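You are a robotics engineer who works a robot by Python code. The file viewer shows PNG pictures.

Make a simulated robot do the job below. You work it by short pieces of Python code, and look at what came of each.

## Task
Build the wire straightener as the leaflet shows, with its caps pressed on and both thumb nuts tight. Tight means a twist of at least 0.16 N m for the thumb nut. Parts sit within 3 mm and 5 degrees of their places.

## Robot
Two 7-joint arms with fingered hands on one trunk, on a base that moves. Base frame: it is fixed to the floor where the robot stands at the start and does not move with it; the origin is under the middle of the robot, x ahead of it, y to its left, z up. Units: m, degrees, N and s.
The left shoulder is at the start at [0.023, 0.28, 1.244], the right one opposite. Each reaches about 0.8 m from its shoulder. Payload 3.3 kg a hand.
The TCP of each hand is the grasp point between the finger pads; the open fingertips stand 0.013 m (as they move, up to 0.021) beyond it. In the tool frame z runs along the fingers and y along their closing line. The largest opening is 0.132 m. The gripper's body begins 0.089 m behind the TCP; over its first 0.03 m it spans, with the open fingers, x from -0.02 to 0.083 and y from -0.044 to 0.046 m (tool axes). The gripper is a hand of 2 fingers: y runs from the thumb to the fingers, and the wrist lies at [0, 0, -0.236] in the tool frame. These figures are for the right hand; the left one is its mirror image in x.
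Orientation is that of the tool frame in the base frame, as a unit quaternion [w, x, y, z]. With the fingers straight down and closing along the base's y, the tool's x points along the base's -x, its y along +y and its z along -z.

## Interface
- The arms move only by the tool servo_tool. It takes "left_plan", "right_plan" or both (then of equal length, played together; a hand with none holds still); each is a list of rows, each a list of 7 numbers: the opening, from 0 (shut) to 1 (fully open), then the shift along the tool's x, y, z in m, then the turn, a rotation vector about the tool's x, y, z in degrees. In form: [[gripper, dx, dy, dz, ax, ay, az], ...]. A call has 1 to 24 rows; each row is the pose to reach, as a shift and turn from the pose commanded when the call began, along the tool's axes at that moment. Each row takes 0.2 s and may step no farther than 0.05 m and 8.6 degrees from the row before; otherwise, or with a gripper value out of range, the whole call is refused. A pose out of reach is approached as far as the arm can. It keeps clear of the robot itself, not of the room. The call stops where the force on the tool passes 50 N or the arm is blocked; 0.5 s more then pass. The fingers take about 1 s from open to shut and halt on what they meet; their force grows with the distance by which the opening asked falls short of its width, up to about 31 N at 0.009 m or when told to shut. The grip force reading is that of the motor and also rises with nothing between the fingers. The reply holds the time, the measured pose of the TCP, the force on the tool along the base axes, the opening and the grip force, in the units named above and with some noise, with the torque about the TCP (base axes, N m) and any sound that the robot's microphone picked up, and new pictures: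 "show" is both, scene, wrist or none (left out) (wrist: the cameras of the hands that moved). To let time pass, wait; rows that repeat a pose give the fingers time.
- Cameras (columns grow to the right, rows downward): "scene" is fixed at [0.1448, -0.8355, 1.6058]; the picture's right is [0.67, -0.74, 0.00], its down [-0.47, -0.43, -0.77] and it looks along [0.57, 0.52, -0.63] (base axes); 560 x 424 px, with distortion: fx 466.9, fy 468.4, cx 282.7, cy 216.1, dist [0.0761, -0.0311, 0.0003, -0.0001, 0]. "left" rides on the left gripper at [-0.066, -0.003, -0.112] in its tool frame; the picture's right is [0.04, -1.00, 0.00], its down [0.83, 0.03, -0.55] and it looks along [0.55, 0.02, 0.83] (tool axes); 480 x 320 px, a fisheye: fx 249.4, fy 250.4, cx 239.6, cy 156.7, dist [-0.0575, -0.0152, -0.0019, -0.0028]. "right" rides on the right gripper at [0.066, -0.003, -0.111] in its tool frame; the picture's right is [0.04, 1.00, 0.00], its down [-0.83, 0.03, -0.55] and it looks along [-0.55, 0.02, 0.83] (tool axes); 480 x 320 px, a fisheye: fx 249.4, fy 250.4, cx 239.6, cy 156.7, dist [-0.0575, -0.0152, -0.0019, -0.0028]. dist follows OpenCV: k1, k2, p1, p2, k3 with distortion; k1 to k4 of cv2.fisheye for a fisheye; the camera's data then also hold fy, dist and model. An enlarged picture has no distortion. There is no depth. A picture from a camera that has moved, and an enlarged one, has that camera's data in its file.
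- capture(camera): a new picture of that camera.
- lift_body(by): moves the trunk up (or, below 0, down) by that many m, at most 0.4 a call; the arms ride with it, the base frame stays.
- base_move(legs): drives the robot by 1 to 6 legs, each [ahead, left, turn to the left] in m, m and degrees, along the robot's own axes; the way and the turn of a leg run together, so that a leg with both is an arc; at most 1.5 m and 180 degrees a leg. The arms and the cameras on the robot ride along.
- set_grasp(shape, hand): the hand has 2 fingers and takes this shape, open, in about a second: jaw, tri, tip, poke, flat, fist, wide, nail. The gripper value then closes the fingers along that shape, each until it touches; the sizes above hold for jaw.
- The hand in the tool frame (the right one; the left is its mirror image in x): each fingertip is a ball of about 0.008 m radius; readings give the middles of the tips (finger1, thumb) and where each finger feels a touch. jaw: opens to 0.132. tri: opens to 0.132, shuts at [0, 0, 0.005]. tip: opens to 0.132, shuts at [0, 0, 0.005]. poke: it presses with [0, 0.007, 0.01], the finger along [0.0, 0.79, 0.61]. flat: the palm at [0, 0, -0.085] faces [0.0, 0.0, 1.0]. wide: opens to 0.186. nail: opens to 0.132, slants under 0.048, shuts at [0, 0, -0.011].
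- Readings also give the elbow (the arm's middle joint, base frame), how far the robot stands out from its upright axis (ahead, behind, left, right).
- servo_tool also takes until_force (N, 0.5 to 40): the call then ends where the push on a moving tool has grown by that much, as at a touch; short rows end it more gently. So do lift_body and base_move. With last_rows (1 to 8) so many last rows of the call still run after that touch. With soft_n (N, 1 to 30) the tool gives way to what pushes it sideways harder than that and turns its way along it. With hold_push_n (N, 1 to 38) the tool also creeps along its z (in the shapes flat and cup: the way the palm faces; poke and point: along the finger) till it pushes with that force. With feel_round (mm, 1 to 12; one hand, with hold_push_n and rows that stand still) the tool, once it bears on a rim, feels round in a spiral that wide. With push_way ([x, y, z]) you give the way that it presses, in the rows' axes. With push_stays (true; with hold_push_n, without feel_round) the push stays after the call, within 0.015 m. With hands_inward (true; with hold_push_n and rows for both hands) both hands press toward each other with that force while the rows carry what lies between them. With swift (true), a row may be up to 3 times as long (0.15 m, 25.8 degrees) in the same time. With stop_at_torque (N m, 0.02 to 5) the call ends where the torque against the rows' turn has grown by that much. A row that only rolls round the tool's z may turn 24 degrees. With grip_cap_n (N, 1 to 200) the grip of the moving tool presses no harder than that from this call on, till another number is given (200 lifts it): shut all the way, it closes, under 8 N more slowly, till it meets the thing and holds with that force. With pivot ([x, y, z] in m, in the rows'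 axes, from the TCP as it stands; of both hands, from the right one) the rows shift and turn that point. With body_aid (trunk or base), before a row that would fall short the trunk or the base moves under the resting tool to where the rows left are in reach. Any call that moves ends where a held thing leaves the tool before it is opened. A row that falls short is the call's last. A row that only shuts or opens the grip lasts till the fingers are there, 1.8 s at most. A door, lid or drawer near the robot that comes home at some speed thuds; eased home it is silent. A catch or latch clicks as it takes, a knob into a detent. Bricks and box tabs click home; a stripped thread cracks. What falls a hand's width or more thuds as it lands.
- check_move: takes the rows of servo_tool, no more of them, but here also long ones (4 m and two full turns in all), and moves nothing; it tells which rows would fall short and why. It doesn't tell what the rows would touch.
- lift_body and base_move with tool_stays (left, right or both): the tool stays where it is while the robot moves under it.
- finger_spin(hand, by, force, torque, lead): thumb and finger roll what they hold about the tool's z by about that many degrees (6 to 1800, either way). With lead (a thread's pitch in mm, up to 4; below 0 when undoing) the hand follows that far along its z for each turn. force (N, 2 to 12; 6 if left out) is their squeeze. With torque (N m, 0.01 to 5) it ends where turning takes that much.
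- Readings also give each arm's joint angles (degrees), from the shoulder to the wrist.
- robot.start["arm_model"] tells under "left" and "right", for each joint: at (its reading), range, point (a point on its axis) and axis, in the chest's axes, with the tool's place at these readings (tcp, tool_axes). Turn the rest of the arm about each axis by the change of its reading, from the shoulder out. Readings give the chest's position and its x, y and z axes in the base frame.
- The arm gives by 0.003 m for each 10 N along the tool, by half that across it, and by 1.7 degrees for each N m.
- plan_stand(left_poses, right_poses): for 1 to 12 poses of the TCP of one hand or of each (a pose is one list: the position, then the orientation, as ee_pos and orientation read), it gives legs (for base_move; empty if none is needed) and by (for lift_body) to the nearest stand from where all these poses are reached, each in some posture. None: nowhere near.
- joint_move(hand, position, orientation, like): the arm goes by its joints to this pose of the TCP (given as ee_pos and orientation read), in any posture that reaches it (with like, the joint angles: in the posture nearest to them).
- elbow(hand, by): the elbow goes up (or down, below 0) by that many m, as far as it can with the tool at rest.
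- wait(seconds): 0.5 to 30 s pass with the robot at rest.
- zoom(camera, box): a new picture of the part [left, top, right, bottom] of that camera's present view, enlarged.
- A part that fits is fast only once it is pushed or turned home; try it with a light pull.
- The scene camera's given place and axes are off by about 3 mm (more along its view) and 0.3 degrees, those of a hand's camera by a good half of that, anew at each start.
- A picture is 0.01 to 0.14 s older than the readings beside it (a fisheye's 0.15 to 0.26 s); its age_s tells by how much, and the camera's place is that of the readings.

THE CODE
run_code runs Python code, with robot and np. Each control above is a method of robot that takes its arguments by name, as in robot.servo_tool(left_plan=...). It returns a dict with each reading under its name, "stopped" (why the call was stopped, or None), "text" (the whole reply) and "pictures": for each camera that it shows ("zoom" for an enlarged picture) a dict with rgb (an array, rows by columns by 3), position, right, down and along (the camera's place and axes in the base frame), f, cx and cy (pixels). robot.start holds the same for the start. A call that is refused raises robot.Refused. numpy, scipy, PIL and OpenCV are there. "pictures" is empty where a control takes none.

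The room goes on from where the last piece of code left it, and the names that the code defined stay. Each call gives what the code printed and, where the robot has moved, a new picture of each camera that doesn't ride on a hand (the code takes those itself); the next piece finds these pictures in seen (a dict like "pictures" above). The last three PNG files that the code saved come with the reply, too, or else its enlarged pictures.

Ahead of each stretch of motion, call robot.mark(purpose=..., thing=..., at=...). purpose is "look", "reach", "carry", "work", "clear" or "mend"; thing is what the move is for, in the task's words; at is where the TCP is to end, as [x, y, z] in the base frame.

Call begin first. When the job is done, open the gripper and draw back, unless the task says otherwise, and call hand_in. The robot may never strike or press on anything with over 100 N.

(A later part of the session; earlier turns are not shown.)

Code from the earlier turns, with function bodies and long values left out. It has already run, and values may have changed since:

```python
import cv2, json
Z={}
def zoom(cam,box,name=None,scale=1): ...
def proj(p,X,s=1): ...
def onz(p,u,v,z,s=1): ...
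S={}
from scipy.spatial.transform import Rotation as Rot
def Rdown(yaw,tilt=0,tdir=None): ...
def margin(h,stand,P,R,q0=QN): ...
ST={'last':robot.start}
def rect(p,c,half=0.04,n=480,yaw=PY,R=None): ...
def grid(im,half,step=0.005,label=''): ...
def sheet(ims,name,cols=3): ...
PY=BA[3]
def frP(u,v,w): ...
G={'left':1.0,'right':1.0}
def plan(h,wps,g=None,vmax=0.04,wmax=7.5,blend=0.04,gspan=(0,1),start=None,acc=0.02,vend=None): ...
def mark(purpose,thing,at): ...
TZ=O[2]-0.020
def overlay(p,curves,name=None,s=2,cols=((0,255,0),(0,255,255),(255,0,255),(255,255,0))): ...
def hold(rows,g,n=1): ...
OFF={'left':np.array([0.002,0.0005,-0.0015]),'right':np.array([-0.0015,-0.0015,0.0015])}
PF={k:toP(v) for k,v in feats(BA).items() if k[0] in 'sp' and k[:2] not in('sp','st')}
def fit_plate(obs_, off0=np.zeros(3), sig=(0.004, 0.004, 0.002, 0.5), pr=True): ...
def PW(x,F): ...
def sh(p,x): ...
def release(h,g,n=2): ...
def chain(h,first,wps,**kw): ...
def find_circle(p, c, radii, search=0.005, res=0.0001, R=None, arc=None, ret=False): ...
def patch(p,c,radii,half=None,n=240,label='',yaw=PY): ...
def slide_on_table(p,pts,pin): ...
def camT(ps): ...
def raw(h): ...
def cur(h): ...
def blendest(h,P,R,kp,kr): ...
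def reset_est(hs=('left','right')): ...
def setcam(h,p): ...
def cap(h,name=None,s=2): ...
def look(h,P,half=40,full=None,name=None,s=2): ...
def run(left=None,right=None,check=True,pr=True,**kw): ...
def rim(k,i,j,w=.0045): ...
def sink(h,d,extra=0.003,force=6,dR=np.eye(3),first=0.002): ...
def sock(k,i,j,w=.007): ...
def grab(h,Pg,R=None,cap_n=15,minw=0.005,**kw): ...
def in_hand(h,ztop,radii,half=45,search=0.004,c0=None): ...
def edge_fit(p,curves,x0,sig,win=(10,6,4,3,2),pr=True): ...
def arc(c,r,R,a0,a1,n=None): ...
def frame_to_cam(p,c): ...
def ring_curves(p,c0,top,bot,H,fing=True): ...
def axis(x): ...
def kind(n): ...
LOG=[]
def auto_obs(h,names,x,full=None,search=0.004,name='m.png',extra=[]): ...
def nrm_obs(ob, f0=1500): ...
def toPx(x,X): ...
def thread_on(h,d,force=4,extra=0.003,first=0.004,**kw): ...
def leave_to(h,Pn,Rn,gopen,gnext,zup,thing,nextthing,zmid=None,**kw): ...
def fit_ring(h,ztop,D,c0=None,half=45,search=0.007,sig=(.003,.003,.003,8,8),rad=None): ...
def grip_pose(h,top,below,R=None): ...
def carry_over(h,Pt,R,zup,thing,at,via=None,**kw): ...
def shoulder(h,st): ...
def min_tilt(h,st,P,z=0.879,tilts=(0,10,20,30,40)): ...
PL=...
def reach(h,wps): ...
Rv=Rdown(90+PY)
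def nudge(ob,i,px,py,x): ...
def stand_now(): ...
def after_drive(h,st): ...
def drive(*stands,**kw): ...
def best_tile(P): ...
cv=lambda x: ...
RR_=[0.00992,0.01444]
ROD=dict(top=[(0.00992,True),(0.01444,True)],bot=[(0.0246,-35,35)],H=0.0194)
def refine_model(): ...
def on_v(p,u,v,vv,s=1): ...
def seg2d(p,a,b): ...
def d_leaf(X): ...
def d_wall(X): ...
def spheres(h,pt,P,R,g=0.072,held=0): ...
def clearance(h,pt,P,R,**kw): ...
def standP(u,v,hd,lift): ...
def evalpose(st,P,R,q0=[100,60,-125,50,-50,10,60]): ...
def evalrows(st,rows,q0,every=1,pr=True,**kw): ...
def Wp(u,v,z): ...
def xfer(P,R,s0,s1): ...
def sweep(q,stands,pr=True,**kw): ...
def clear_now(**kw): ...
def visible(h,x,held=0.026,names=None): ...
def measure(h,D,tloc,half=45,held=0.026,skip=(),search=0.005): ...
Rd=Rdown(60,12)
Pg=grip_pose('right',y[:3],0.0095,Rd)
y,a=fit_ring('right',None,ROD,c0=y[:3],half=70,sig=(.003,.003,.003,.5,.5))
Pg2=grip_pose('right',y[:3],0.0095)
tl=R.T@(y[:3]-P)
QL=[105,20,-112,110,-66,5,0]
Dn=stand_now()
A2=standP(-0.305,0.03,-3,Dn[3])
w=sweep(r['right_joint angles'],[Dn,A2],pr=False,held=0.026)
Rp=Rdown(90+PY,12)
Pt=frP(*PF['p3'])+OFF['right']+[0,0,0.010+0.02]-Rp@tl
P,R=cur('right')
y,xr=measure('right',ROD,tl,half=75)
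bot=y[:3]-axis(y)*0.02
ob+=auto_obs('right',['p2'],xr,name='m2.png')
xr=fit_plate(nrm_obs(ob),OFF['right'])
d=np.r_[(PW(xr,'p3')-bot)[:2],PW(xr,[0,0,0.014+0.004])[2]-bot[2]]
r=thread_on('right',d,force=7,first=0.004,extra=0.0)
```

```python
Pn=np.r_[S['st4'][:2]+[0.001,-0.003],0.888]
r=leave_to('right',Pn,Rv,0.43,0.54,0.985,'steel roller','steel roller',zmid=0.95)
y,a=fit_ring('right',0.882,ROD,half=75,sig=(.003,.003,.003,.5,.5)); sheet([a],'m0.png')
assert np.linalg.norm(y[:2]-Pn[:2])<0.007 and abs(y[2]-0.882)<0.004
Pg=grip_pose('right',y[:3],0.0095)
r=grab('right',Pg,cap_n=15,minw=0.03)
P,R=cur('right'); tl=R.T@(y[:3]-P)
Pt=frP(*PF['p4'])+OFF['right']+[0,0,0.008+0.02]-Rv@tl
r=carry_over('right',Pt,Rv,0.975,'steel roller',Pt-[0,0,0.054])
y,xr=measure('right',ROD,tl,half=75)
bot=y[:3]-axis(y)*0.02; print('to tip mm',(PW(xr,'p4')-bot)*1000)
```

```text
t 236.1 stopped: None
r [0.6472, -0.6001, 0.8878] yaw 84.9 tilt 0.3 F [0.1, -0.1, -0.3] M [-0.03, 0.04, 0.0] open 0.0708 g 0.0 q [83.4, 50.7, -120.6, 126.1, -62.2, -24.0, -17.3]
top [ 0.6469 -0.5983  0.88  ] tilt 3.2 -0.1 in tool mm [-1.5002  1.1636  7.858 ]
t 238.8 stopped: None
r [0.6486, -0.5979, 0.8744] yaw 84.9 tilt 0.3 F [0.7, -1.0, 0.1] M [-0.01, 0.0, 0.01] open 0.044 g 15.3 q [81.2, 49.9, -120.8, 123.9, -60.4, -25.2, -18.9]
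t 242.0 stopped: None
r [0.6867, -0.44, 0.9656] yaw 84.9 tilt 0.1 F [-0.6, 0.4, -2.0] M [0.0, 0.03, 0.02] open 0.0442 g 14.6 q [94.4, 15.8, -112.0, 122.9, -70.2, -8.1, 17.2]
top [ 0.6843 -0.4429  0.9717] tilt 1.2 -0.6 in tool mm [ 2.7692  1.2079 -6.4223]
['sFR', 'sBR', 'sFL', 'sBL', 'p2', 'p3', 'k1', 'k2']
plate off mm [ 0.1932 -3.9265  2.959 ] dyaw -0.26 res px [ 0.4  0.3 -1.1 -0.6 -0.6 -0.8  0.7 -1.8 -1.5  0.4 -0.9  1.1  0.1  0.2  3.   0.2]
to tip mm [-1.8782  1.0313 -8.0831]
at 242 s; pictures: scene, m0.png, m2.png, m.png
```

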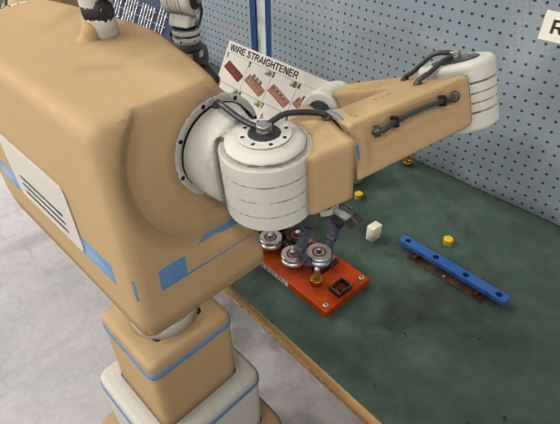

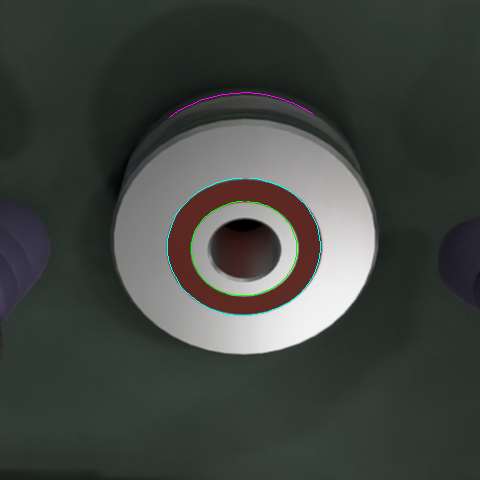

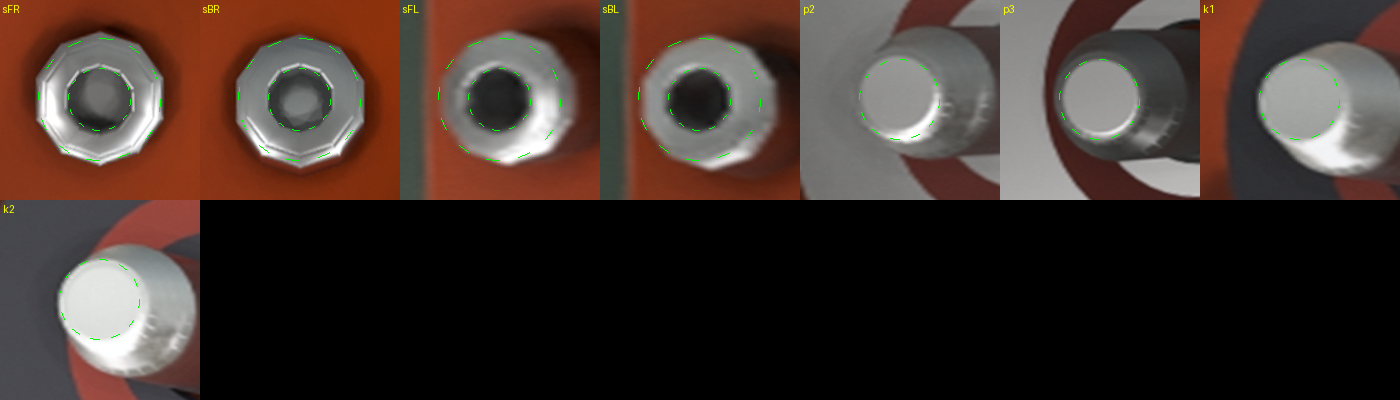

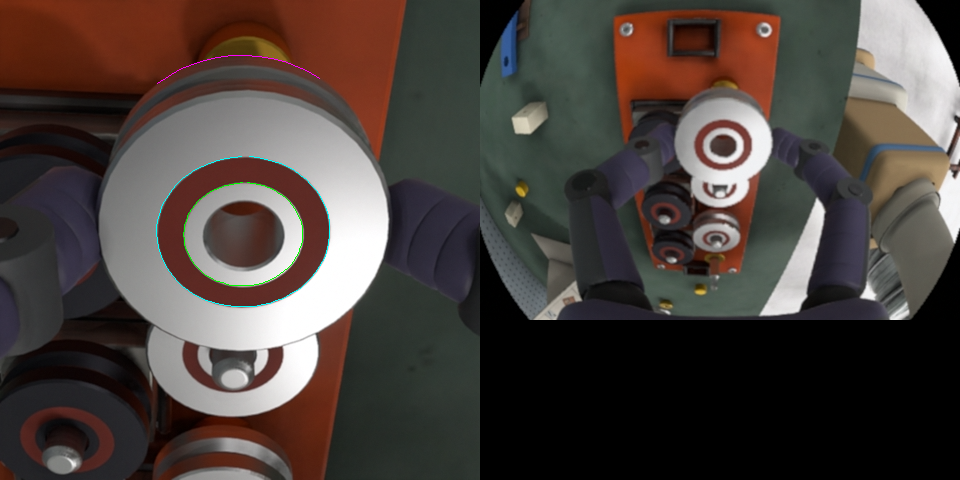

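```python
d=np.r_[(PW(xr,'p4')-bot)[:2],PW(xr,[0,0,0.014+0.002])[2]-bot[2]]
mark('carry','steel roller',cur('right')[0]+d)
r=thread_on('right',d,force=7,first=0.004,extra=0.0)
a=look('right',cur('right')[0],95,None)['rgb']
assert abs(cur('right')[0][2]-0.913)<0.012
P,R=cur('right'); Pw=np.array([0.775,-0.62,1.0]); mark('clear','steel roller',Pw)
r=run(right=chain('right',release('right',0.43),[(np.r_[P[:2],0.99],None),(Pw,Rdown(42))],g=0.32,gspan=(0.5,0.9),blend=0.035,vmax=0.035))
reset_est(['left'])
y,b=fit_ring('left',None,ROD,c0=np.r_[S['st1'][:2],0.88],half=30,search=0.01,sig=(.003,.003,.002,.5,.5))
sheet([a,b],'m.png')
```

```text
t 244.7 stopped: None
r [0.6835, -0.4379, 0.9147] yaw 84.9 tilt 0.1 F [1.4, 0.8, -2.1] M [0.02, -0.01, -0.04] open 0.0442 g 14.9 q [86.7, 14.6, -116.1, 116.4, -67.0, -15.1, 11.7]
went mm [ -2.0069   1.4145 -51.5127] of -51.9
t 248.8 stopped: None
r [0.7749, -0.6183, 1.001] yaw 42.1 tilt 0.1 F [0.0, 0.5, 0.3] M [0.0, -0.02, 0.01] open 0.0427 g 0.1 q [104.9, 44.9, -118.4, 107.5, -69.8, 4.2, 15.8]
top [0.8623 0.0868 0.8789] tilt -0.1 -0.8 in tool mm [-81.6365 -69.0964 221.9348]
at 249 s; pictures: scene, m.png
```

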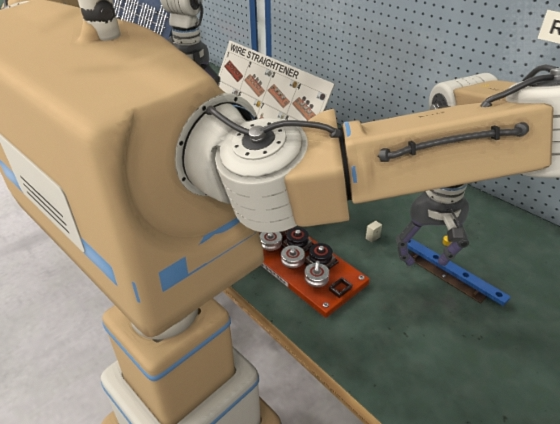

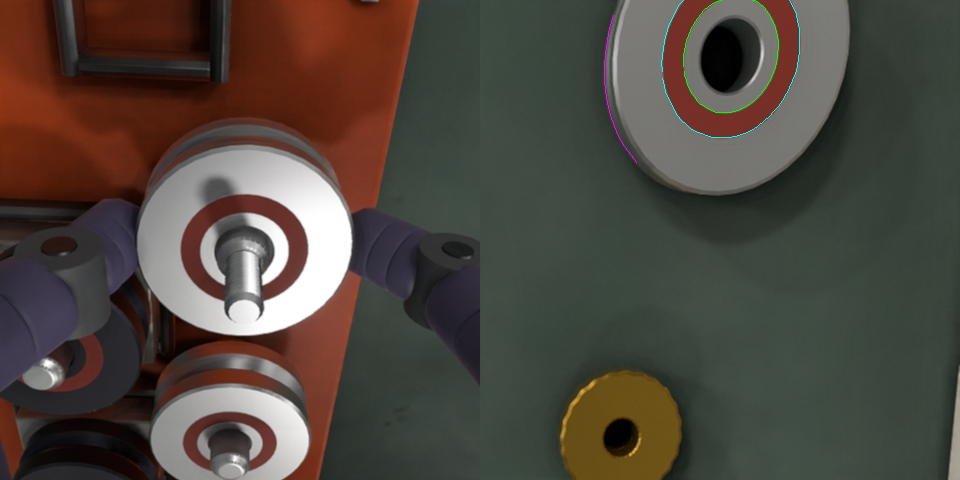

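```python
Pn=np.r_[y[:2],0.885]; Rl=Rdown(140); mark('reach','steel roller',Pn)
r=run(left=plan('left',[(Pn+[-0.01,0,0.07],Rl),(Pn,Rl)],g=0.52,vmax=0.035,blend=0.05))
y,a=fit_ring('left',0.879,ROD,half=75,sig=(.003,.003,.003,.5,.5)); sheet([a],'m0.png')
assert np.linalg.norm(y[:2]-Pn[:2])<0.007 and abs(y[2]-0.879)<0.004
Pg=grip_pose('left',y[:3],0.0095)
r=grab('left',Pg,cap_n=15,minw=0.03)
P,R=cur('left'); tl=R.T@(y[:3]-P)
Pt=frP(*PF['p1'])+OFF['left']+[0,0,0.009+0.02]-Rv@tl
r=carry_over('left',Pt,Rv,0.975,'steel roller',Pt-[0,0,0.054])
y,xl=measure('left',ROD,tl,half=75)
bot=y[:3]-axis(y)*0.02; print('to tip mm',(PW(xl,'p1')-bot)*1000)
```

```text
t 251.6 stopped: None
l [0.8623, 0.0873, 0.8835] yaw 140.0 tilt 0.1 F [0.6, 0.0, -0.5] M [-0.01, -0.01, 0.04] open 0.0692 g 0.1 q [84.8, 38.6, -122.3, 72.1, -54.5, 6.3, -0.3]
top [0.8616 0.0856 0.8753] tilt -1.9 -2.3 in tool mm [0.4532 1.5713 8.8363]
t 253.3 stopped: None
l [0.8625, 0.086, 0.8749] yaw 140.0 tilt 0.0 F [0.2, 1.2, 10.6] M [-0.09, 0.14, -0.08] open 0.0602 g 0.0 q [83.2, 37.5, -122.3, 70.2, -53.4, 6.3, -0.7]
t 256.8 stopped: None
l [0.7052, -0.2256, 0.9623] yaw 84.5 tilt 0.3 F [-0.8, 0.2, -0.7] M [0.0, 0.02, -0.02] open 0.0 g 15.2 q [92.7, -1.5, -110.9, 106.5, -69.5, -3.5, 14.4]
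top [ 0.701  -0.224   0.9663] tilt -0.0 -5.1 in tool mm [-0.5764  4.0235 -3.1848]
['sFR', 'sFL', 'sBL', 'p2', 'p3', 'p4', 'k3']
plate off mm [ 2.1126 -0.9758 -1.417 ] dyaw -0.17 res px [ 1.6 -1.9 -1.9  0.2  2.5  0.2 -1.7  1.3  2.   0.8  0.5 -3.2 -2.8  1.2]
to tip mm [ 2.9638 -0.3026 -6.9431]
at 257 s; pictures: scene, m0.png, m2.png, m.png
```

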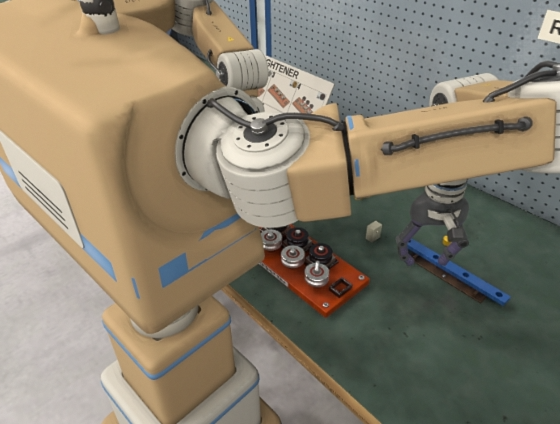

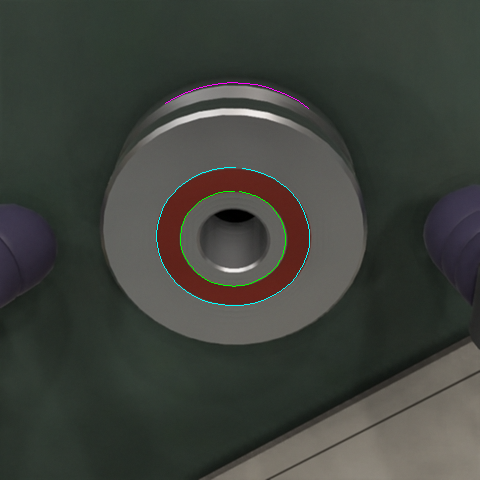

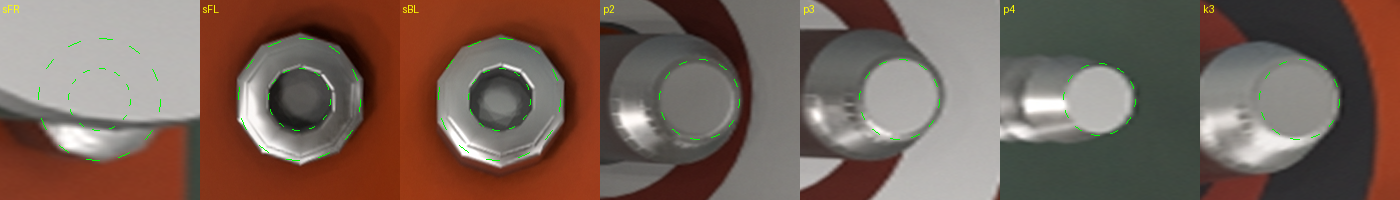

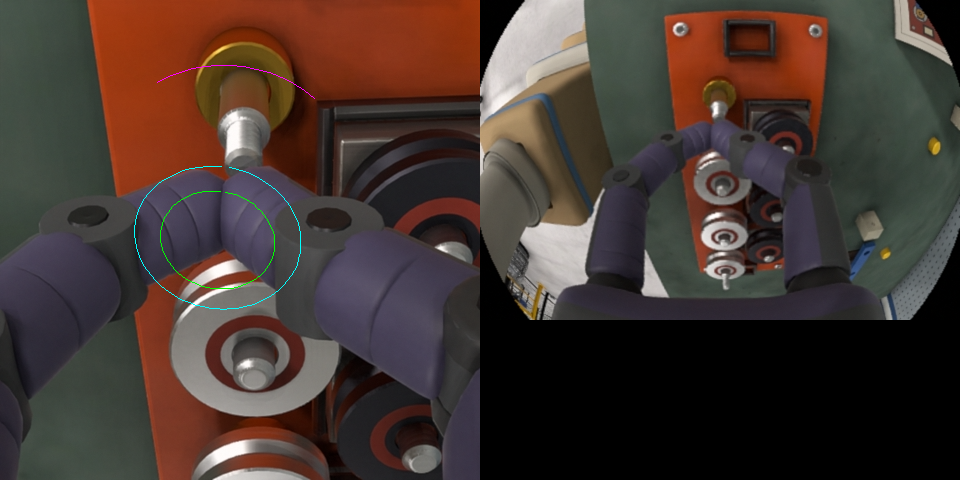

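```python
LOG.pop()
print(ST['last']['text'][-400:])
f=cap('right'); a=look('right',S['st1'],30,f)['rgb']
z=zoom('scene',[170,120,270,195])
sheet([f['rgb'],a,z['rgb']],'m.png',cols=3)
```

```text
, -118.8, 107.1, -68.9, 3.3, 15.7]
right_elbow: [0.6374, -0.7551, 1.3826]
left joints allow a turn about the tool's z of: [190.0, -160.0]
trunk travel left (down, up): [-0.622, 0.139]
robot x, y, heading: [0.4185, -0.2756, -2.8]
stands out: [0.426, 0.301, 0.337, 0.542]
chest position: [0.4268, -0.2769, 1.3404]
chest axes: [[0.9987, -0.051, -0.0073], [0.051, 0.9987, 0.0011], [0.0072, -0.0015, 1.0]]
at 257 s; pictures: m.png
```

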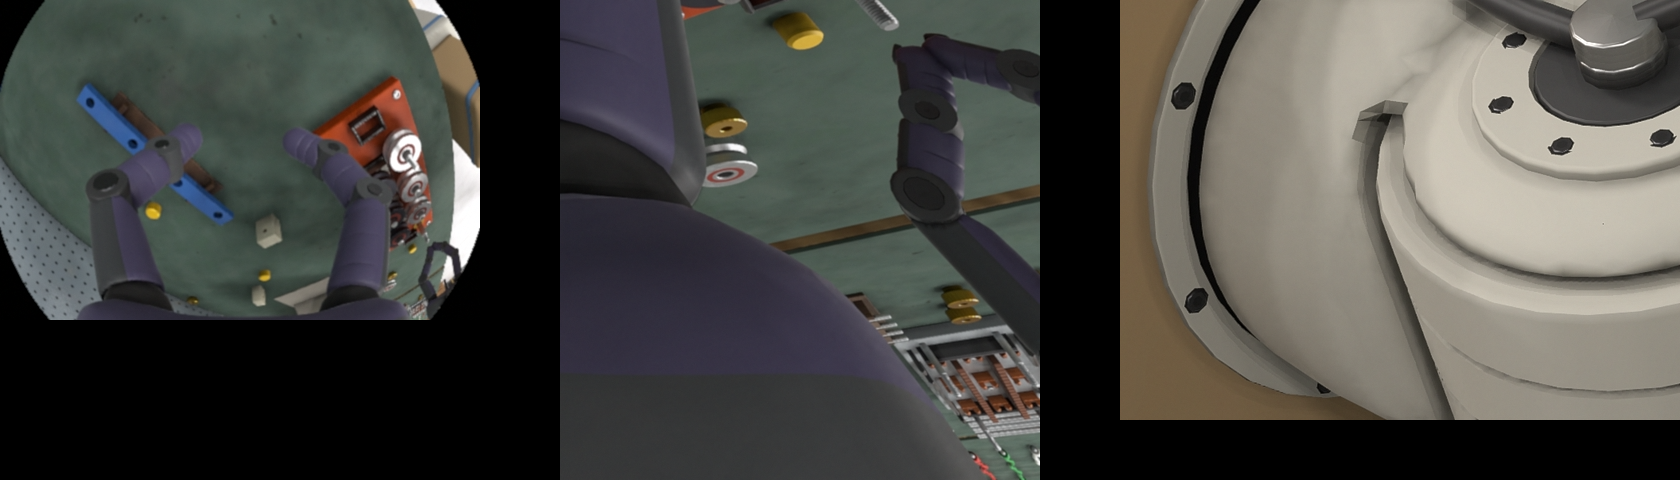

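```python
def fit_flat(h,c0,radii,half=75,search=0.008,zsig=0.002):
    p=look(h,c0,half); c=find_circle(p,c0,radii,search); F=frame_to_cam(p,c)
    cv=lambda x:[arc(x,r_,F,0,355) for r_ in radii]
    y=edge_fit(p,cv,c,[.003,.003,zsig],win=(6,4,3,2),pr=False); P,R=cur(h)
    print('top',y,'in tool mm',R.T@(y-P)*1000); return y,overlay(p,cv(y),s=1)
def grab(h,Pg,R=None,cap_n=15,w=(0.005,0.1),**kw):
    r=run(**{h:hold(hold(plan(h,[(Pg,R)],vmax=0.02,acc=0.01),G[h],1),0.0,2)},grip_cap_n=cap_n,**kw)
    assert w[0]<r[h+'_opening']<w[1] and r[h+'_grasp_force']>0.4*cap_n and r[h+'_wrist_force'][2]<4,'grip not as expected'
    return r
Pn=np.r_[0.8616,0.0862,0.886]; mark('mend','steel roller',Pn)
P,R=cur('left')
r=run(left=plan('left',[(P+[0.02,0.06,0.02],None),(Pn+[-0.01,0,0.07],Rl),(Pn,Rl)],g=0.52,gspan=(0.1,0.7),vmax=0.035,blend=0.05))
y,a=fit_flat('left',np.r_[Pn[:2],0.8795],RR_); sheet([a],'m.png')
```

```text
t 260.0 stopped: None
l [0.8629, 0.0875, 0.8827] yaw 140.1 tilt 0.2 F [-0.5, 0.7, 0.2] M [0.02, -0.04, -0.01] open 0.0686 g 0.0 q [84.7, 38.6, -121.8, 72.3, -55.0, 5.9, -0.2]
top [0.8613 0.0851 0.8786] in tool mm [0.3457 2.1565 5.4414]
at 260 s; pictures: scene, m.png
```

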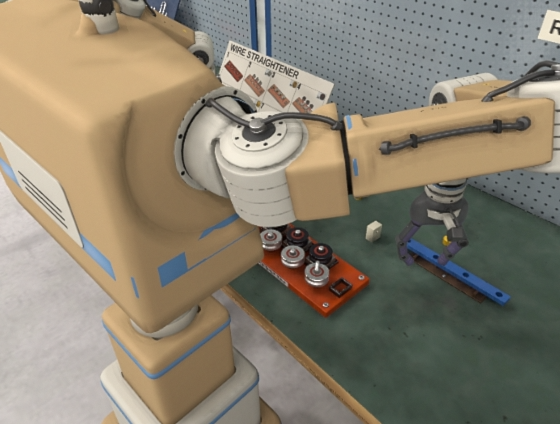

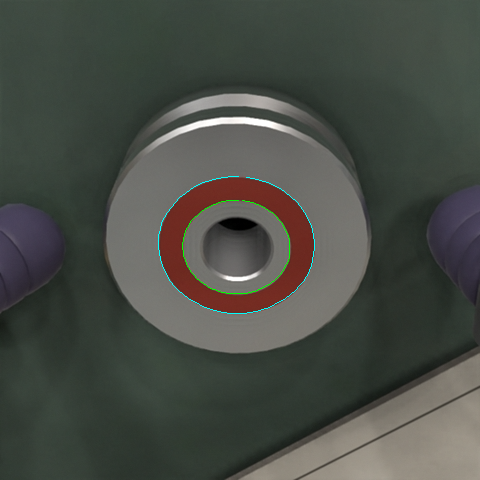

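```python
Pg=grip_pose('left',y[:3],0.008); mark('mend','steel roller',Pg)
r=grab('left',Pg,cap_n=15,w=(0.04,0.05))
P,R=cur('left'); tl=R.T@(y[:3]-P)
OFF['left']=np.array([0.002,-0.001,-0.0015])
Pt=frP(*PF['p1'])+OFF['left']+[0,0,0.008+0.02]-Rv@tl
r=carry_over('left',Pt,Rv,0.975,'steel roller',Pt-[0,0,0.054])
y,xl=measure('left',ROD,tl,half=75,skip=('sFR','sBR'))
bot=y[:3]-axis(y)*0.02; print('to tip mm',(PW(xl,'p1')-bot)*1000)
```

```text
t 262.8 stopped: None
l [0.8596, 0.0834, 0.874] yaw 140.1 tilt 0.1 F [0.9, 0.6, 0.4] M [0.0, 0.01, 0.01] open 0.0428 g 15.3 q [83.7, 38.4, -121.6, 72.4, -54.3, 5.1, 0.2]
t 267.0 stopped: None
l [0.7028, -0.2252, 0.967] yaw 84.9 tilt 0.3 F [0.1, 0.0, -2.6] M [0.0, -0.03, 0.0] open 0.0432 g 15.0 q [92.2, -0.9, -111.2, 107.6, -68.9, -4.8, 15.0]
top [ 0.7028 -0.2252  0.9679] tilt 1.2 -0.4 in tool mm [ 0.4594  0.6803 -2.1082]
['sFL', 'sBL', 'p3', 'p4', 'k2', 'k3']
plate off mm [ 2.3561 -0.7678 -3.1138] dyaw -0.34 res px [ 1.4 -0.5 -1.5 -0.6  2.3 -0.4  0.5  0.3 -1.3 -1.4 -1.3  3.4]
to tip mm [  3.3367   0.7201 -10.104 ]
at 267 s; pictures: scene, m2.png, m.png
```

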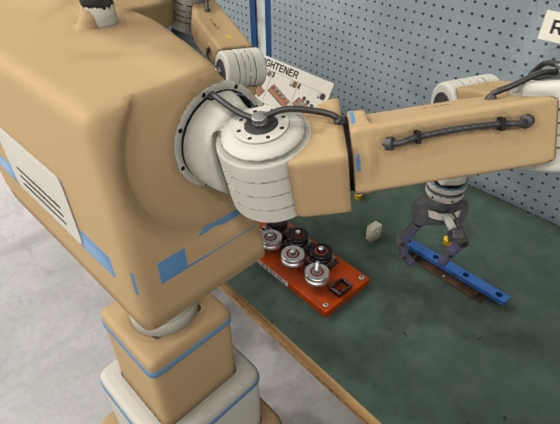

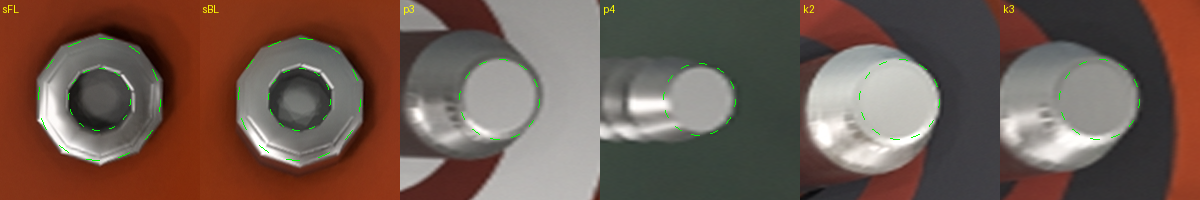

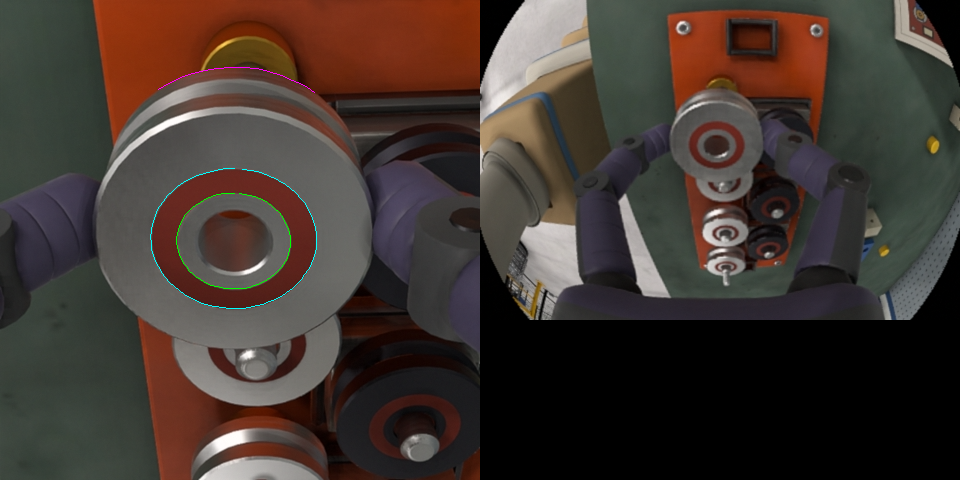

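```python
d=np.r_[(PW(xl,'p1')-bot)[:2],PW(xl,[0,0,0.014+0.002])[2]-bot[2]]
mark('carry','steel roller',cur('left')[0]+d)
P0=cur('left')[0]
r=thread_on('left',d,force=7,first=0.004,extra=0.0)
a=look('left',cur('left')[0],95,None)['rgb']
assert abs((cur('left')[0]-P0)[2]-d[2])<0.008
Pn=np.r_[S['cap1'][:2]+[0.002,-0.001],0.886]
r=leave_to('left',Pn,Rv,0.43,0.32,0.985,'steel roller','cap',zmid=0.96)
p=Z['C1']=look('left',np.r_[Pn[:2],0.87],40)
q=best_tile(S['cap1'])
sheet([a,p['rgb'],grid(rect(q,np.r_[S['cap1'][:2],0.875],0.02,480,np.degrees(np.arctan2(0.76,0.6))),0.02,step=0.001)],'m.png')
```

```text
t 270.0 stopped: None
l [0.7056, -0.224, 0.9118] yaw 84.5 tilt 0.1 F [-0.6, -2.5, -1.7] M [0.0, 0.01, 0.0] open 0.042 g 15.0 q [84.9, -2.0, -116.7, 99.3, -64.4, -9.6, 7.9]
went mm [  2.9617   0.7583 -54.0826] of -54.1
t 274.0 stopped: None
l [0.7417, -0.0709, 0.8864] yaw 84.5 tilt 0.1 F [-0.4, 0.0, -0.3] M [-0.02, -0.02, 0.01] open 0.0417 g 0.0 q [84.4, 26.2, -122.7, 107.2, -57.1, -15.1, -14.4]
at 274 s; pictures: scene, m.png
```

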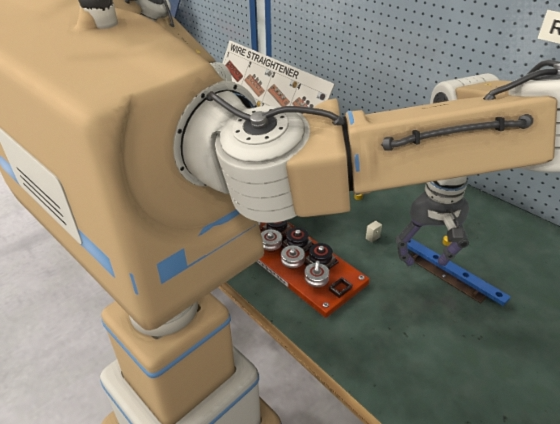

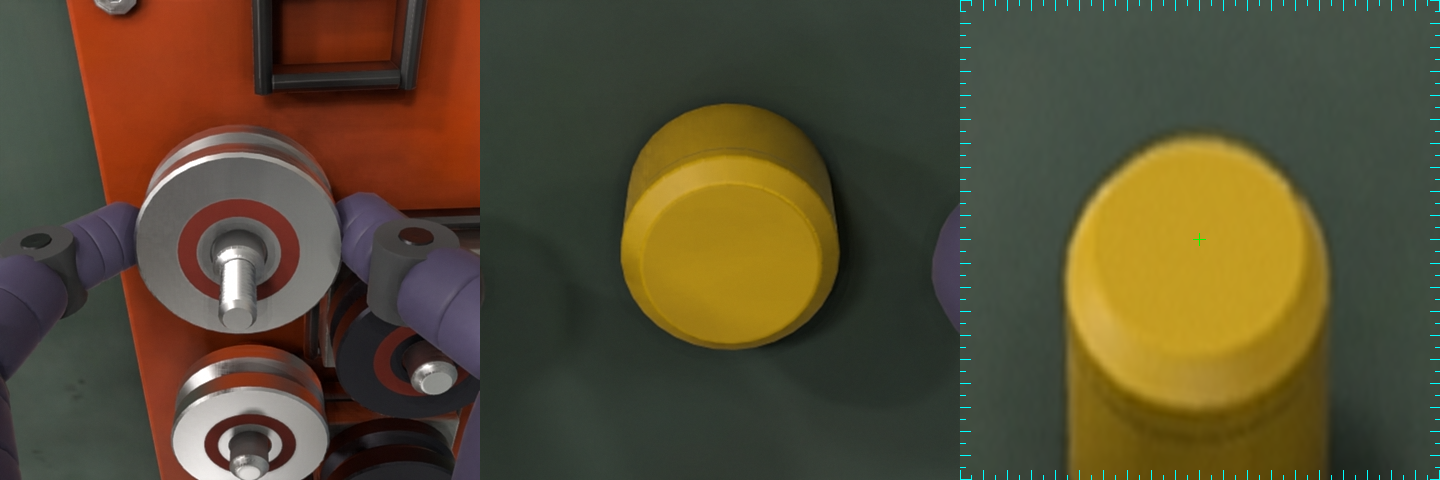

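```python
c=find_circle(p,np.r_[Pn[:2],0.875],[0.0089],0.008); F=frame_to_cam(p,c)
cv=lambda x:[arc(x[:3],x[3],F,0,355),arc(x[:3]-[0,0,x[4]],0.01095,F,-80,80),arc(x[:3]-[0,0,x[4]],0.01095,F,100,260),arc(x[:3]-[0,0,x[5]],0.01095,F,-60,60)]
x=edge_fit(p,cv,np.r_[c,0.0089,0.002,0.015],[.002,.002,.003,.0005,.001,.003],win=(10,6,4,3,2)); print(x*1000,cur('left')[0])
overlay(p,cv(x),'o.png',s=1);
```

```text
edge fit med res 0.25 px
[743.0377 -74.246  872.8181   9.3153   2.8317  15.7445] [ 0.7419 -0.0718  0.8862]
at 274 s; pictures: o.png
```

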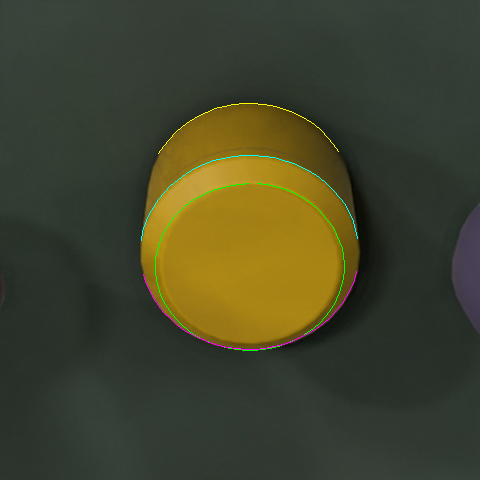

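```python
zb=0.8592
cv=lambda x:[arc(np.r_[x[:2],zb+x[2]],x[3],F,-110,110),arc(np.r_[x[:2],zb+x[2]-x[4]],x[5],F,-80,80),arc(np.r_[x[:2],zb+x[2]-x[4]],x[5],F,100,260),arc(np.r_[x[:2],zb],x[5],F,-60,60)]
x=edge_fit(p,cv,np.r_[0.743,-0.0735,0.015,0.0088,0.002,0.0108],[.002,.002,.003,.0003,.0005,.0005],win=(5,3,2)); print(x*1000)
a=overlay(p,cv(x),s=1); xc=x.copy()
ims=[a]
for k in ('cap1','cap3'):
    q=best_tile(S[k]); Fq=frame_to_cam(q,S[k]); z0=TZ
    cq=lambda x:[arc(np.r_[x[:2],z0+x[2]],x[3],Fq,0,355),arc(np.r_[x[:2],z0+x[2]-0.002],x[4],Fq,-90,90),arc(np.r_[x[:2],z0],x[4],Fq,-70,70)]
    c=find_circle(q,np.r_[S[k][:2],z0+0.015],[0.0088],0.005,res=0.00015)
    x=edge_fit(q,cq,np.r_[c[:2],0.015,0.0088,0.0108],[.002,.002,.002,.0003,.0005],win=(4,3,2)); print(k,x*1000); S[k]=np.r_[x[:2],z0+x[2]]
```

```text
edge fit med res 0.22 px
[743.1833 -73.2139  14.7665   8.8921   2.0239  10.7807]
edge fit med res 0.19 px
cap1 [739.0587 -73.2033  14.9903   9.0667  10.9177]
edge fit med res 0.23 px
cap3 [ 999.7859 -574.9404   14.9493    9.0903   10.9794]
at 274 s; pictures: none, as the robot has not moved
```

```python
def cap_curves(p,c0):
    F=frame_to_cam(p,c0)
    def cv(x):
        R=(Rot.from_rotvec([x[3],x[4],0],degrees=True).as_matrix() if len(x)>3 else np.eye(3))@F; c=x[:3]; a=R[:,2]
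        return [arc(c,0.009,R,-105,105),arc(c-a*0.002,0.0109,R,-50,50),arc(c-a*0.002,0.0109,R,122,238) if CAPFAR[0] else arc(c,0.009,R,125,235),arc(c-a*0.015,0.0109,R,-50,50)]
    return cv
CAPFAR=[True]
def fit_cap(h,c0,flat=False,search=0.005,zsig=0.002):
    p=look(h,c0,40); CAPFAR[0]=(p['position']-c0)[2]/np.linalg.norm(p['position']-c0)>0.73
    # yellow blob gives the start
    cv=cap_curves(p,c0); best=None
    hsv=cv2.cvtColor(p['rgb'],cv2.COLOR_RGB2HSV); m=((hsv[...,0]>17)&(hsv[...,0]<32)&(hsv[...,1]>140)).astype(np.uint8)
    n,lab,st_,cen=cv2.connectedComponentsWithStats(m); u0=proj(p,c0-[0,0,0.0075])[0]
    k=min([i for i in range(1,n) if st_[i,4]>3000],key=lambda i:np.linalg.norm(cen[i]-u0))
    c=onz(p,*cen[k],c0[2]-0.008)+[0,0,0.008]
    y=edge_fit(p,cv,c if flat else np.r_[c,0,0],[.002,.002,zsig]+([] if flat else [5,5]),win=(10,6,4,3,2),pr=False); P,R=cur(h)
    print('cap top',y,'in tool mm',R.T@(y[:3]-P)*1000); return y,overlay(p,cv(y),s=1)
y,a=fit_cap('left',np.r_[xc[:2],0.874],flat=True); sheet([a],'m0.png')
assert abs(y[2]-0.8735)<0.002
Pg=grip_pose('left',y[:3],0.004); mark('reach','cap',Pg)
r=grab('left',Pg,cap_n=20,w=(0.014,0.024))
P,R=cur('left'); tl=R.T@(y[:3]-P)
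Pt=frP(*PF['k1'])+OFF['left']+[0,0,0.020+0.015]-Rv@tl
r=carry_over('left',Pt,Rv,0.975,'cap',Pt-[0,0,0.03])
P,R=cur('left'); y,a=fit_cap('left',P+R@tl); sheet([a,look('left',P-[0,0,0.015],70)['rgb']],'m.png')
```

```text
cap top [ 0.7431 -0.0741  0.8724] in tool mm [ 2.1646 -1.3402 13.8901]
t 275.8 stopped: None
l [0.744, -0.0737, 0.8744] yaw 84.5 tilt 0.2 F [1.1, -0.6, 3.5] M [-0.02, -0.06, -0.02] open 0.0187 g 0.6 q [82.6, 25.2, -123.0, 104.6, -55.9, -15.6, -15.9]
Traceback (most recent call last):
  File "code111", line 22, in <module>
    r=grab('left',Pg,cap_n=20,w=(0.014,0.024))
  File "code106", line 9, in grab
    assert w[0]<r[h+'_opening']<w[1] and r[h+'_grasp_force']>0.4*cap_n and r[h+'_wrist_force'][2]<4,'grip not as expected'
           ^^^^^^^^^^^^^^^^^^^^^^^^^^^^^^^^^^^^^^^^^^^^^^^^^^^^^^^^^^^^^^^^^^^^^^^^^^^^^^^^^^^^^^^^
AssertionError: grip not as expected
at 276 s; pictures: scene, m0.png
```

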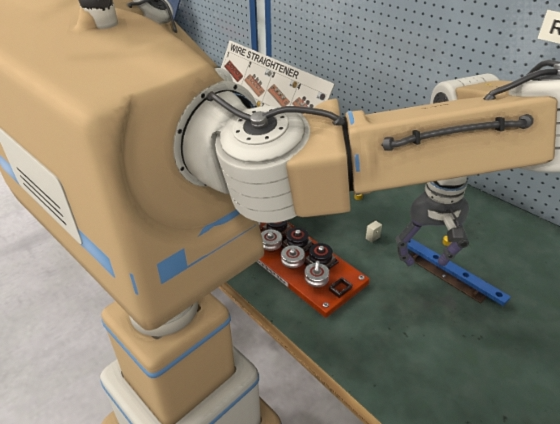

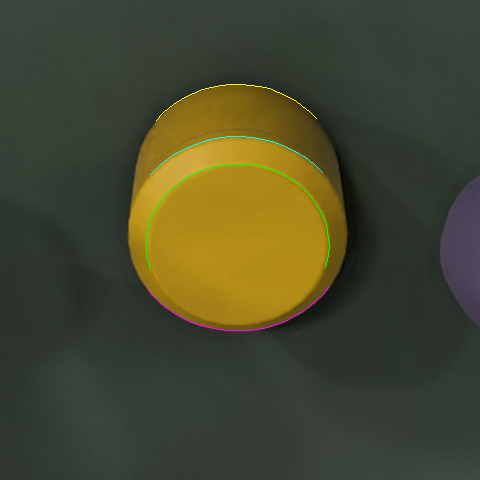

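```python
P,R=cur('left')
r=run(left=[(0.0,P+[0,0,0.001],R)]*3,grip_cap_n=20); print(r['left_fingertips'],r.get('left_touch'))
y,a=fit_cap('left',y[:3]); sheet([a],'m.png')
```

```text
t 276.5 stopped: None
l [0.744, -0.0737, 0.8751] yaw 84.5 tilt 0.1 F [0.2, 0.2, -0.6] M [0.02, 0.01, 0.02] open 0.0173 g 19.9 q [82.6, 25.3, -123.0, 104.5, -55.9, -15.4, -16.0]
[[0.0003, 0.0167, 0.0054], [0.0004, -0.0133, 0.0035]] [[-0.0001, 0.0132, 0.0038], [-0.0004, -0.0084, 0.0034]]
cap top [ 0.7406 -0.0722  0.8756 -0.6207 -0.6792] in tool mm [-1.3604  3.0451 -0.8047]
at 277 s; pictures: scene, m.png
```

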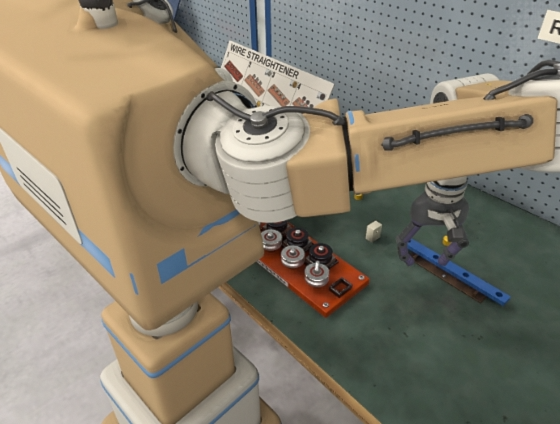

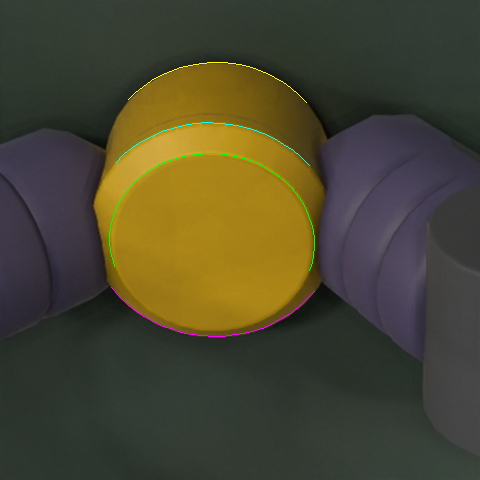

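```python
OLD=list(LOG); LOG[:]=OLD[-4:]; PF0={k:v.copy() for k,v in PF.items()}; refine_model()
P,R=cur('left'); tl=R.T@(y[:3]-P)
OFF['left']=np.array([0.002,-0.0008,-0.0025])
Pt=frP(*PF['k1'])+OFF['left']+[0,0,0.007+0.015]-Rv@tl
r=carry_over('left',Pt,Rv,0.975,'cap',Pt-[0,0,0.018])
def measure_cap(h,tl,skip=()):
    P,R=cur(h); y,a=fit_cap(h,P+R@tl)
    x0=np.r_[OFF[h],0]; names=[n for n in visible(h,x0,0.014) if n not in skip]
    ob=auto_obs(h,names,x0,name='m2.png',search=0.005); LOG.append((h,ob)); print(names)
    x=fit_plate(nrm_obs(ob),OFF[h]); sheet([a,look(h,P-[0,0,0.012],70)['rgb']],'m.png'); return y,x
y,xl=measure_cap('left',tl,skip=('sFR','sBR'))
bot=y[:3]-axis(y)*0.015; print('to tip mm',(PW(xl,'k1')-bot)*1000)
```

```text
{'sFR': [-0.04, -0.02, 0.01], 'sBR': [-0.03, 0.02, -0.02], 'sFL': [-0.01, 0.03, -0.06], 'sBL': [0.16, 0.01, 0.26], 'p1': [0.14, -0.05, -0.14], 'p2': [-0.2, -0.02, -0.05], 'p3': [-0.14, -0.07, 0.0], 'p4': [0.08, -0.01, 0.02], 'k1': [0.0, -0.17, 0.09], 'k2': [0.4, -0.07, 0.09], 'k3': [0.27, 1.12, 0.08]}
t 279.7 stopped: None
l [0.7542, -0.2665, 0.9413] yaw 84.6 tilt 0.2 F [0.1, -0.4, -0.8] M [0.04, 0.03, -0.03] open 0.0173 g 20.0 q [89.0, -9.1, -113.3, 82.7, -67.0, 1.5, -0.2]
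cap top [ 0.7514 -0.2651  0.9428 -0.0195 -0.8508] in tool mm [-1.2314  3.0728 -0.849 ]
['p1', 'p3', 'k2', 'k3']
plate off mm [ 0.7252  1.1496 -1.5478] dyaw 0.01 res px [ 0.4  0.3 -2.4  1.4  0.4 -1.1  1.4 -0.8]
to tip mm [-1.2307  1.9183 -5.0643]
at 280 s; pictures: scene, m2.png, m.png
```

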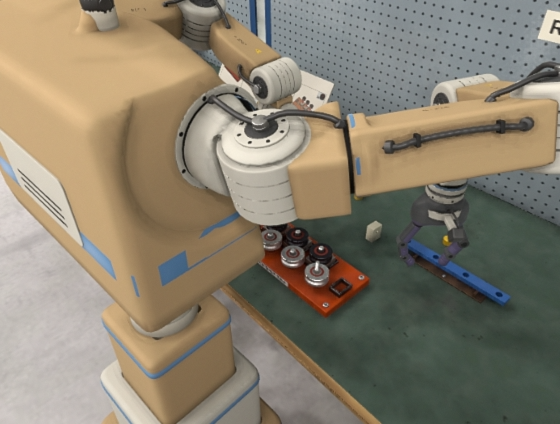

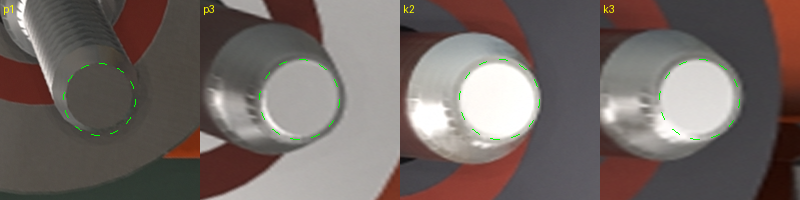

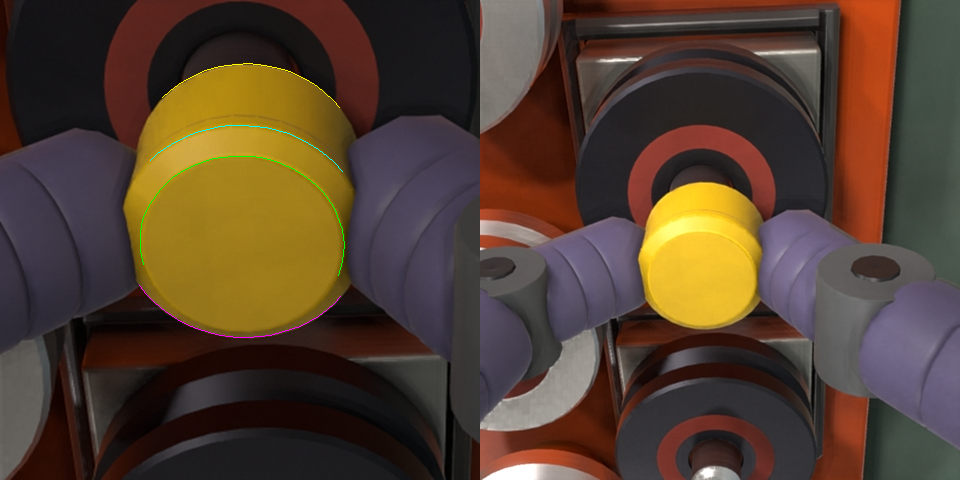

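```python
d=PW(xl,'k1')-bot; P,R=cur('left'); mark('carry','cap',P+d-[0,0,0.0105])
r=run(left=plan('left',[(P+d+[0,0.0004,0.002],R)],vmax=0.004,acc=0.004))
OFF['left']=xl[:3].copy()
y,xl=measure_cap('left',tl,skip=('sFR','sBR'))
bot=y[:3]-axis(y)*0.015; print('to tip mm',(PW(xl,'k1')-bot)*1000)
def ring_under(h,x,n,w=0.0327):
    c0=PW(x,np.r_[PF[n][:2],w]); p=look(h,c0,45); F=frame_to_cam(p,c0)
    cv=lambda z:[arc(np.r_[z,c0[2]],0.01444,F,-70,70),arc(np.r_[z,c0[2]],0.00992,F,-55,55)]
    z=edge_fit(p,cv,c0[:2],[.002,.002],win=(10,6,4,3,2),pr=False); print('roller centre - pin model mm',(z-c0[:2])*1000); return z
z=ring_under('left',xl,'k1')
```

```text
t 280.5 stopped: None
l [0.7534, -0.264, 0.9383] yaw 84.6 tilt 0.1 F [0.1, 0.2, 0.2] M [-0.02, -0.01, 0.01] open 0.0173 g 19.8 q [88.7, -8.4, -113.4, 83.8, -66.8, 0.9, 0.1]
cap top [ 0.7503 -0.2627  0.9396 -0.0394 -0.7974] in tool mm [-1.2514  3.065  -0.8843]
['p1', 'p3', 'k2', 'k3']
plate off mm [ 1.0201  0.0312 -2.9334] dyaw -0.00 res px [ 0.4  0.2 -2.1  0.8 -0.2 -0.8  1.8 -0.2]
to tip mm [ 0.2278 -1.6254 -3.2355]
roller centre - pin model mm [ 0.4812 -0.6617]
at 281 s; pictures: scene, m2.png, m.png
```

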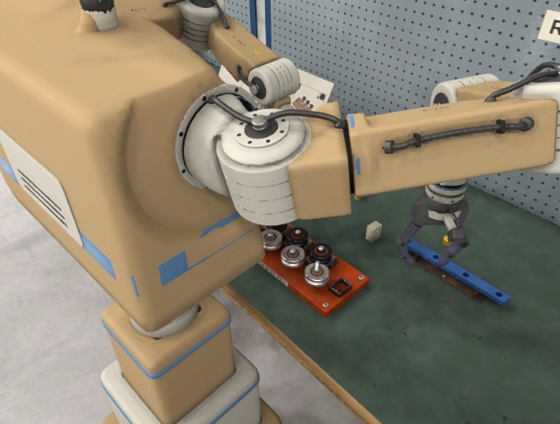

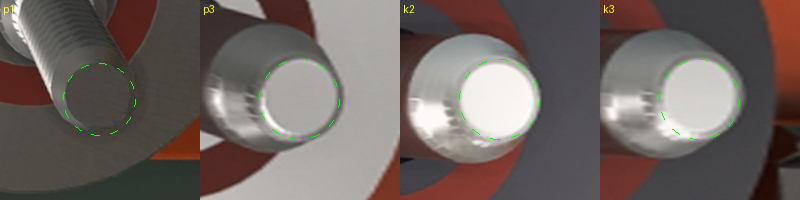

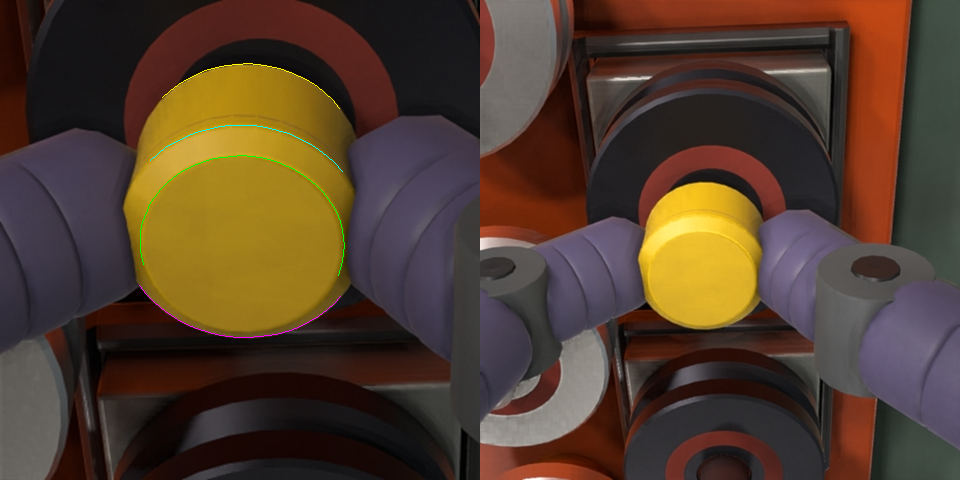

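```python
d=PW(xl,'k1')-bot; d[:2]+=0.3*(z-PW(xl,'k1')[:2]); d[1]*=0.85; gap=d[2]; d[2]-=0.0107
P0,R=cur('left')
r=run(left=plan('left',[(P0+[d[0],d[1],-0.001],R),(P0+d-[0,0,0.002],R)],vmax=0.0025,acc=0.0025,blend=0.001),until_force=8)
print('went',(cur('left')[0]-P0)*1000,'tip at',gap*1000)
OFF['left']=xl[:3].copy()
y,xl=measure_cap('left',tl,skip=('sFR','sBR'))
bot=y[:3]-axis(y)*0.015; print('to tip mm',(PW(xl,'k1')-bot)*1000)
```

```text
t 282.7 stopped: stopped in row 8 (left hand): the force on the tool changed by as much as was asked; the commanded pose now lies on the row's line, as far along as the tool got
l [0.754, -0.2659, 0.9279] yaw 84.5 tilt 0.2 F [0.2, -0.5, 2.0] M [0.0, -0.04, -0.02] open 0.0173 g 20.2 q [88.0, -9.6, -115.9, 81.8, -64.4, 1.2, -0.3]
went [  0.7923  -1.6959 -10.836 ] tip at -3.2355224748619182
cap top [ 0.7513 -0.2643  0.9289 -0.8681 -0.4036] in tool mm [-1.3173  2.8833 -0.968 ]
['p1', 'p3', 'k2', 'k3']
plate off mm [ 1.7393 -0.4816 -2.0214] dyaw -0.01 res px [ 0.3  0.3 -2.2  1.1  0.5 -0.8  1.3 -0.8]
to tip mm [ 0.0767 -0.2782  8.4278]
at 283 s; pictures: scene, m2.png, m.png
```

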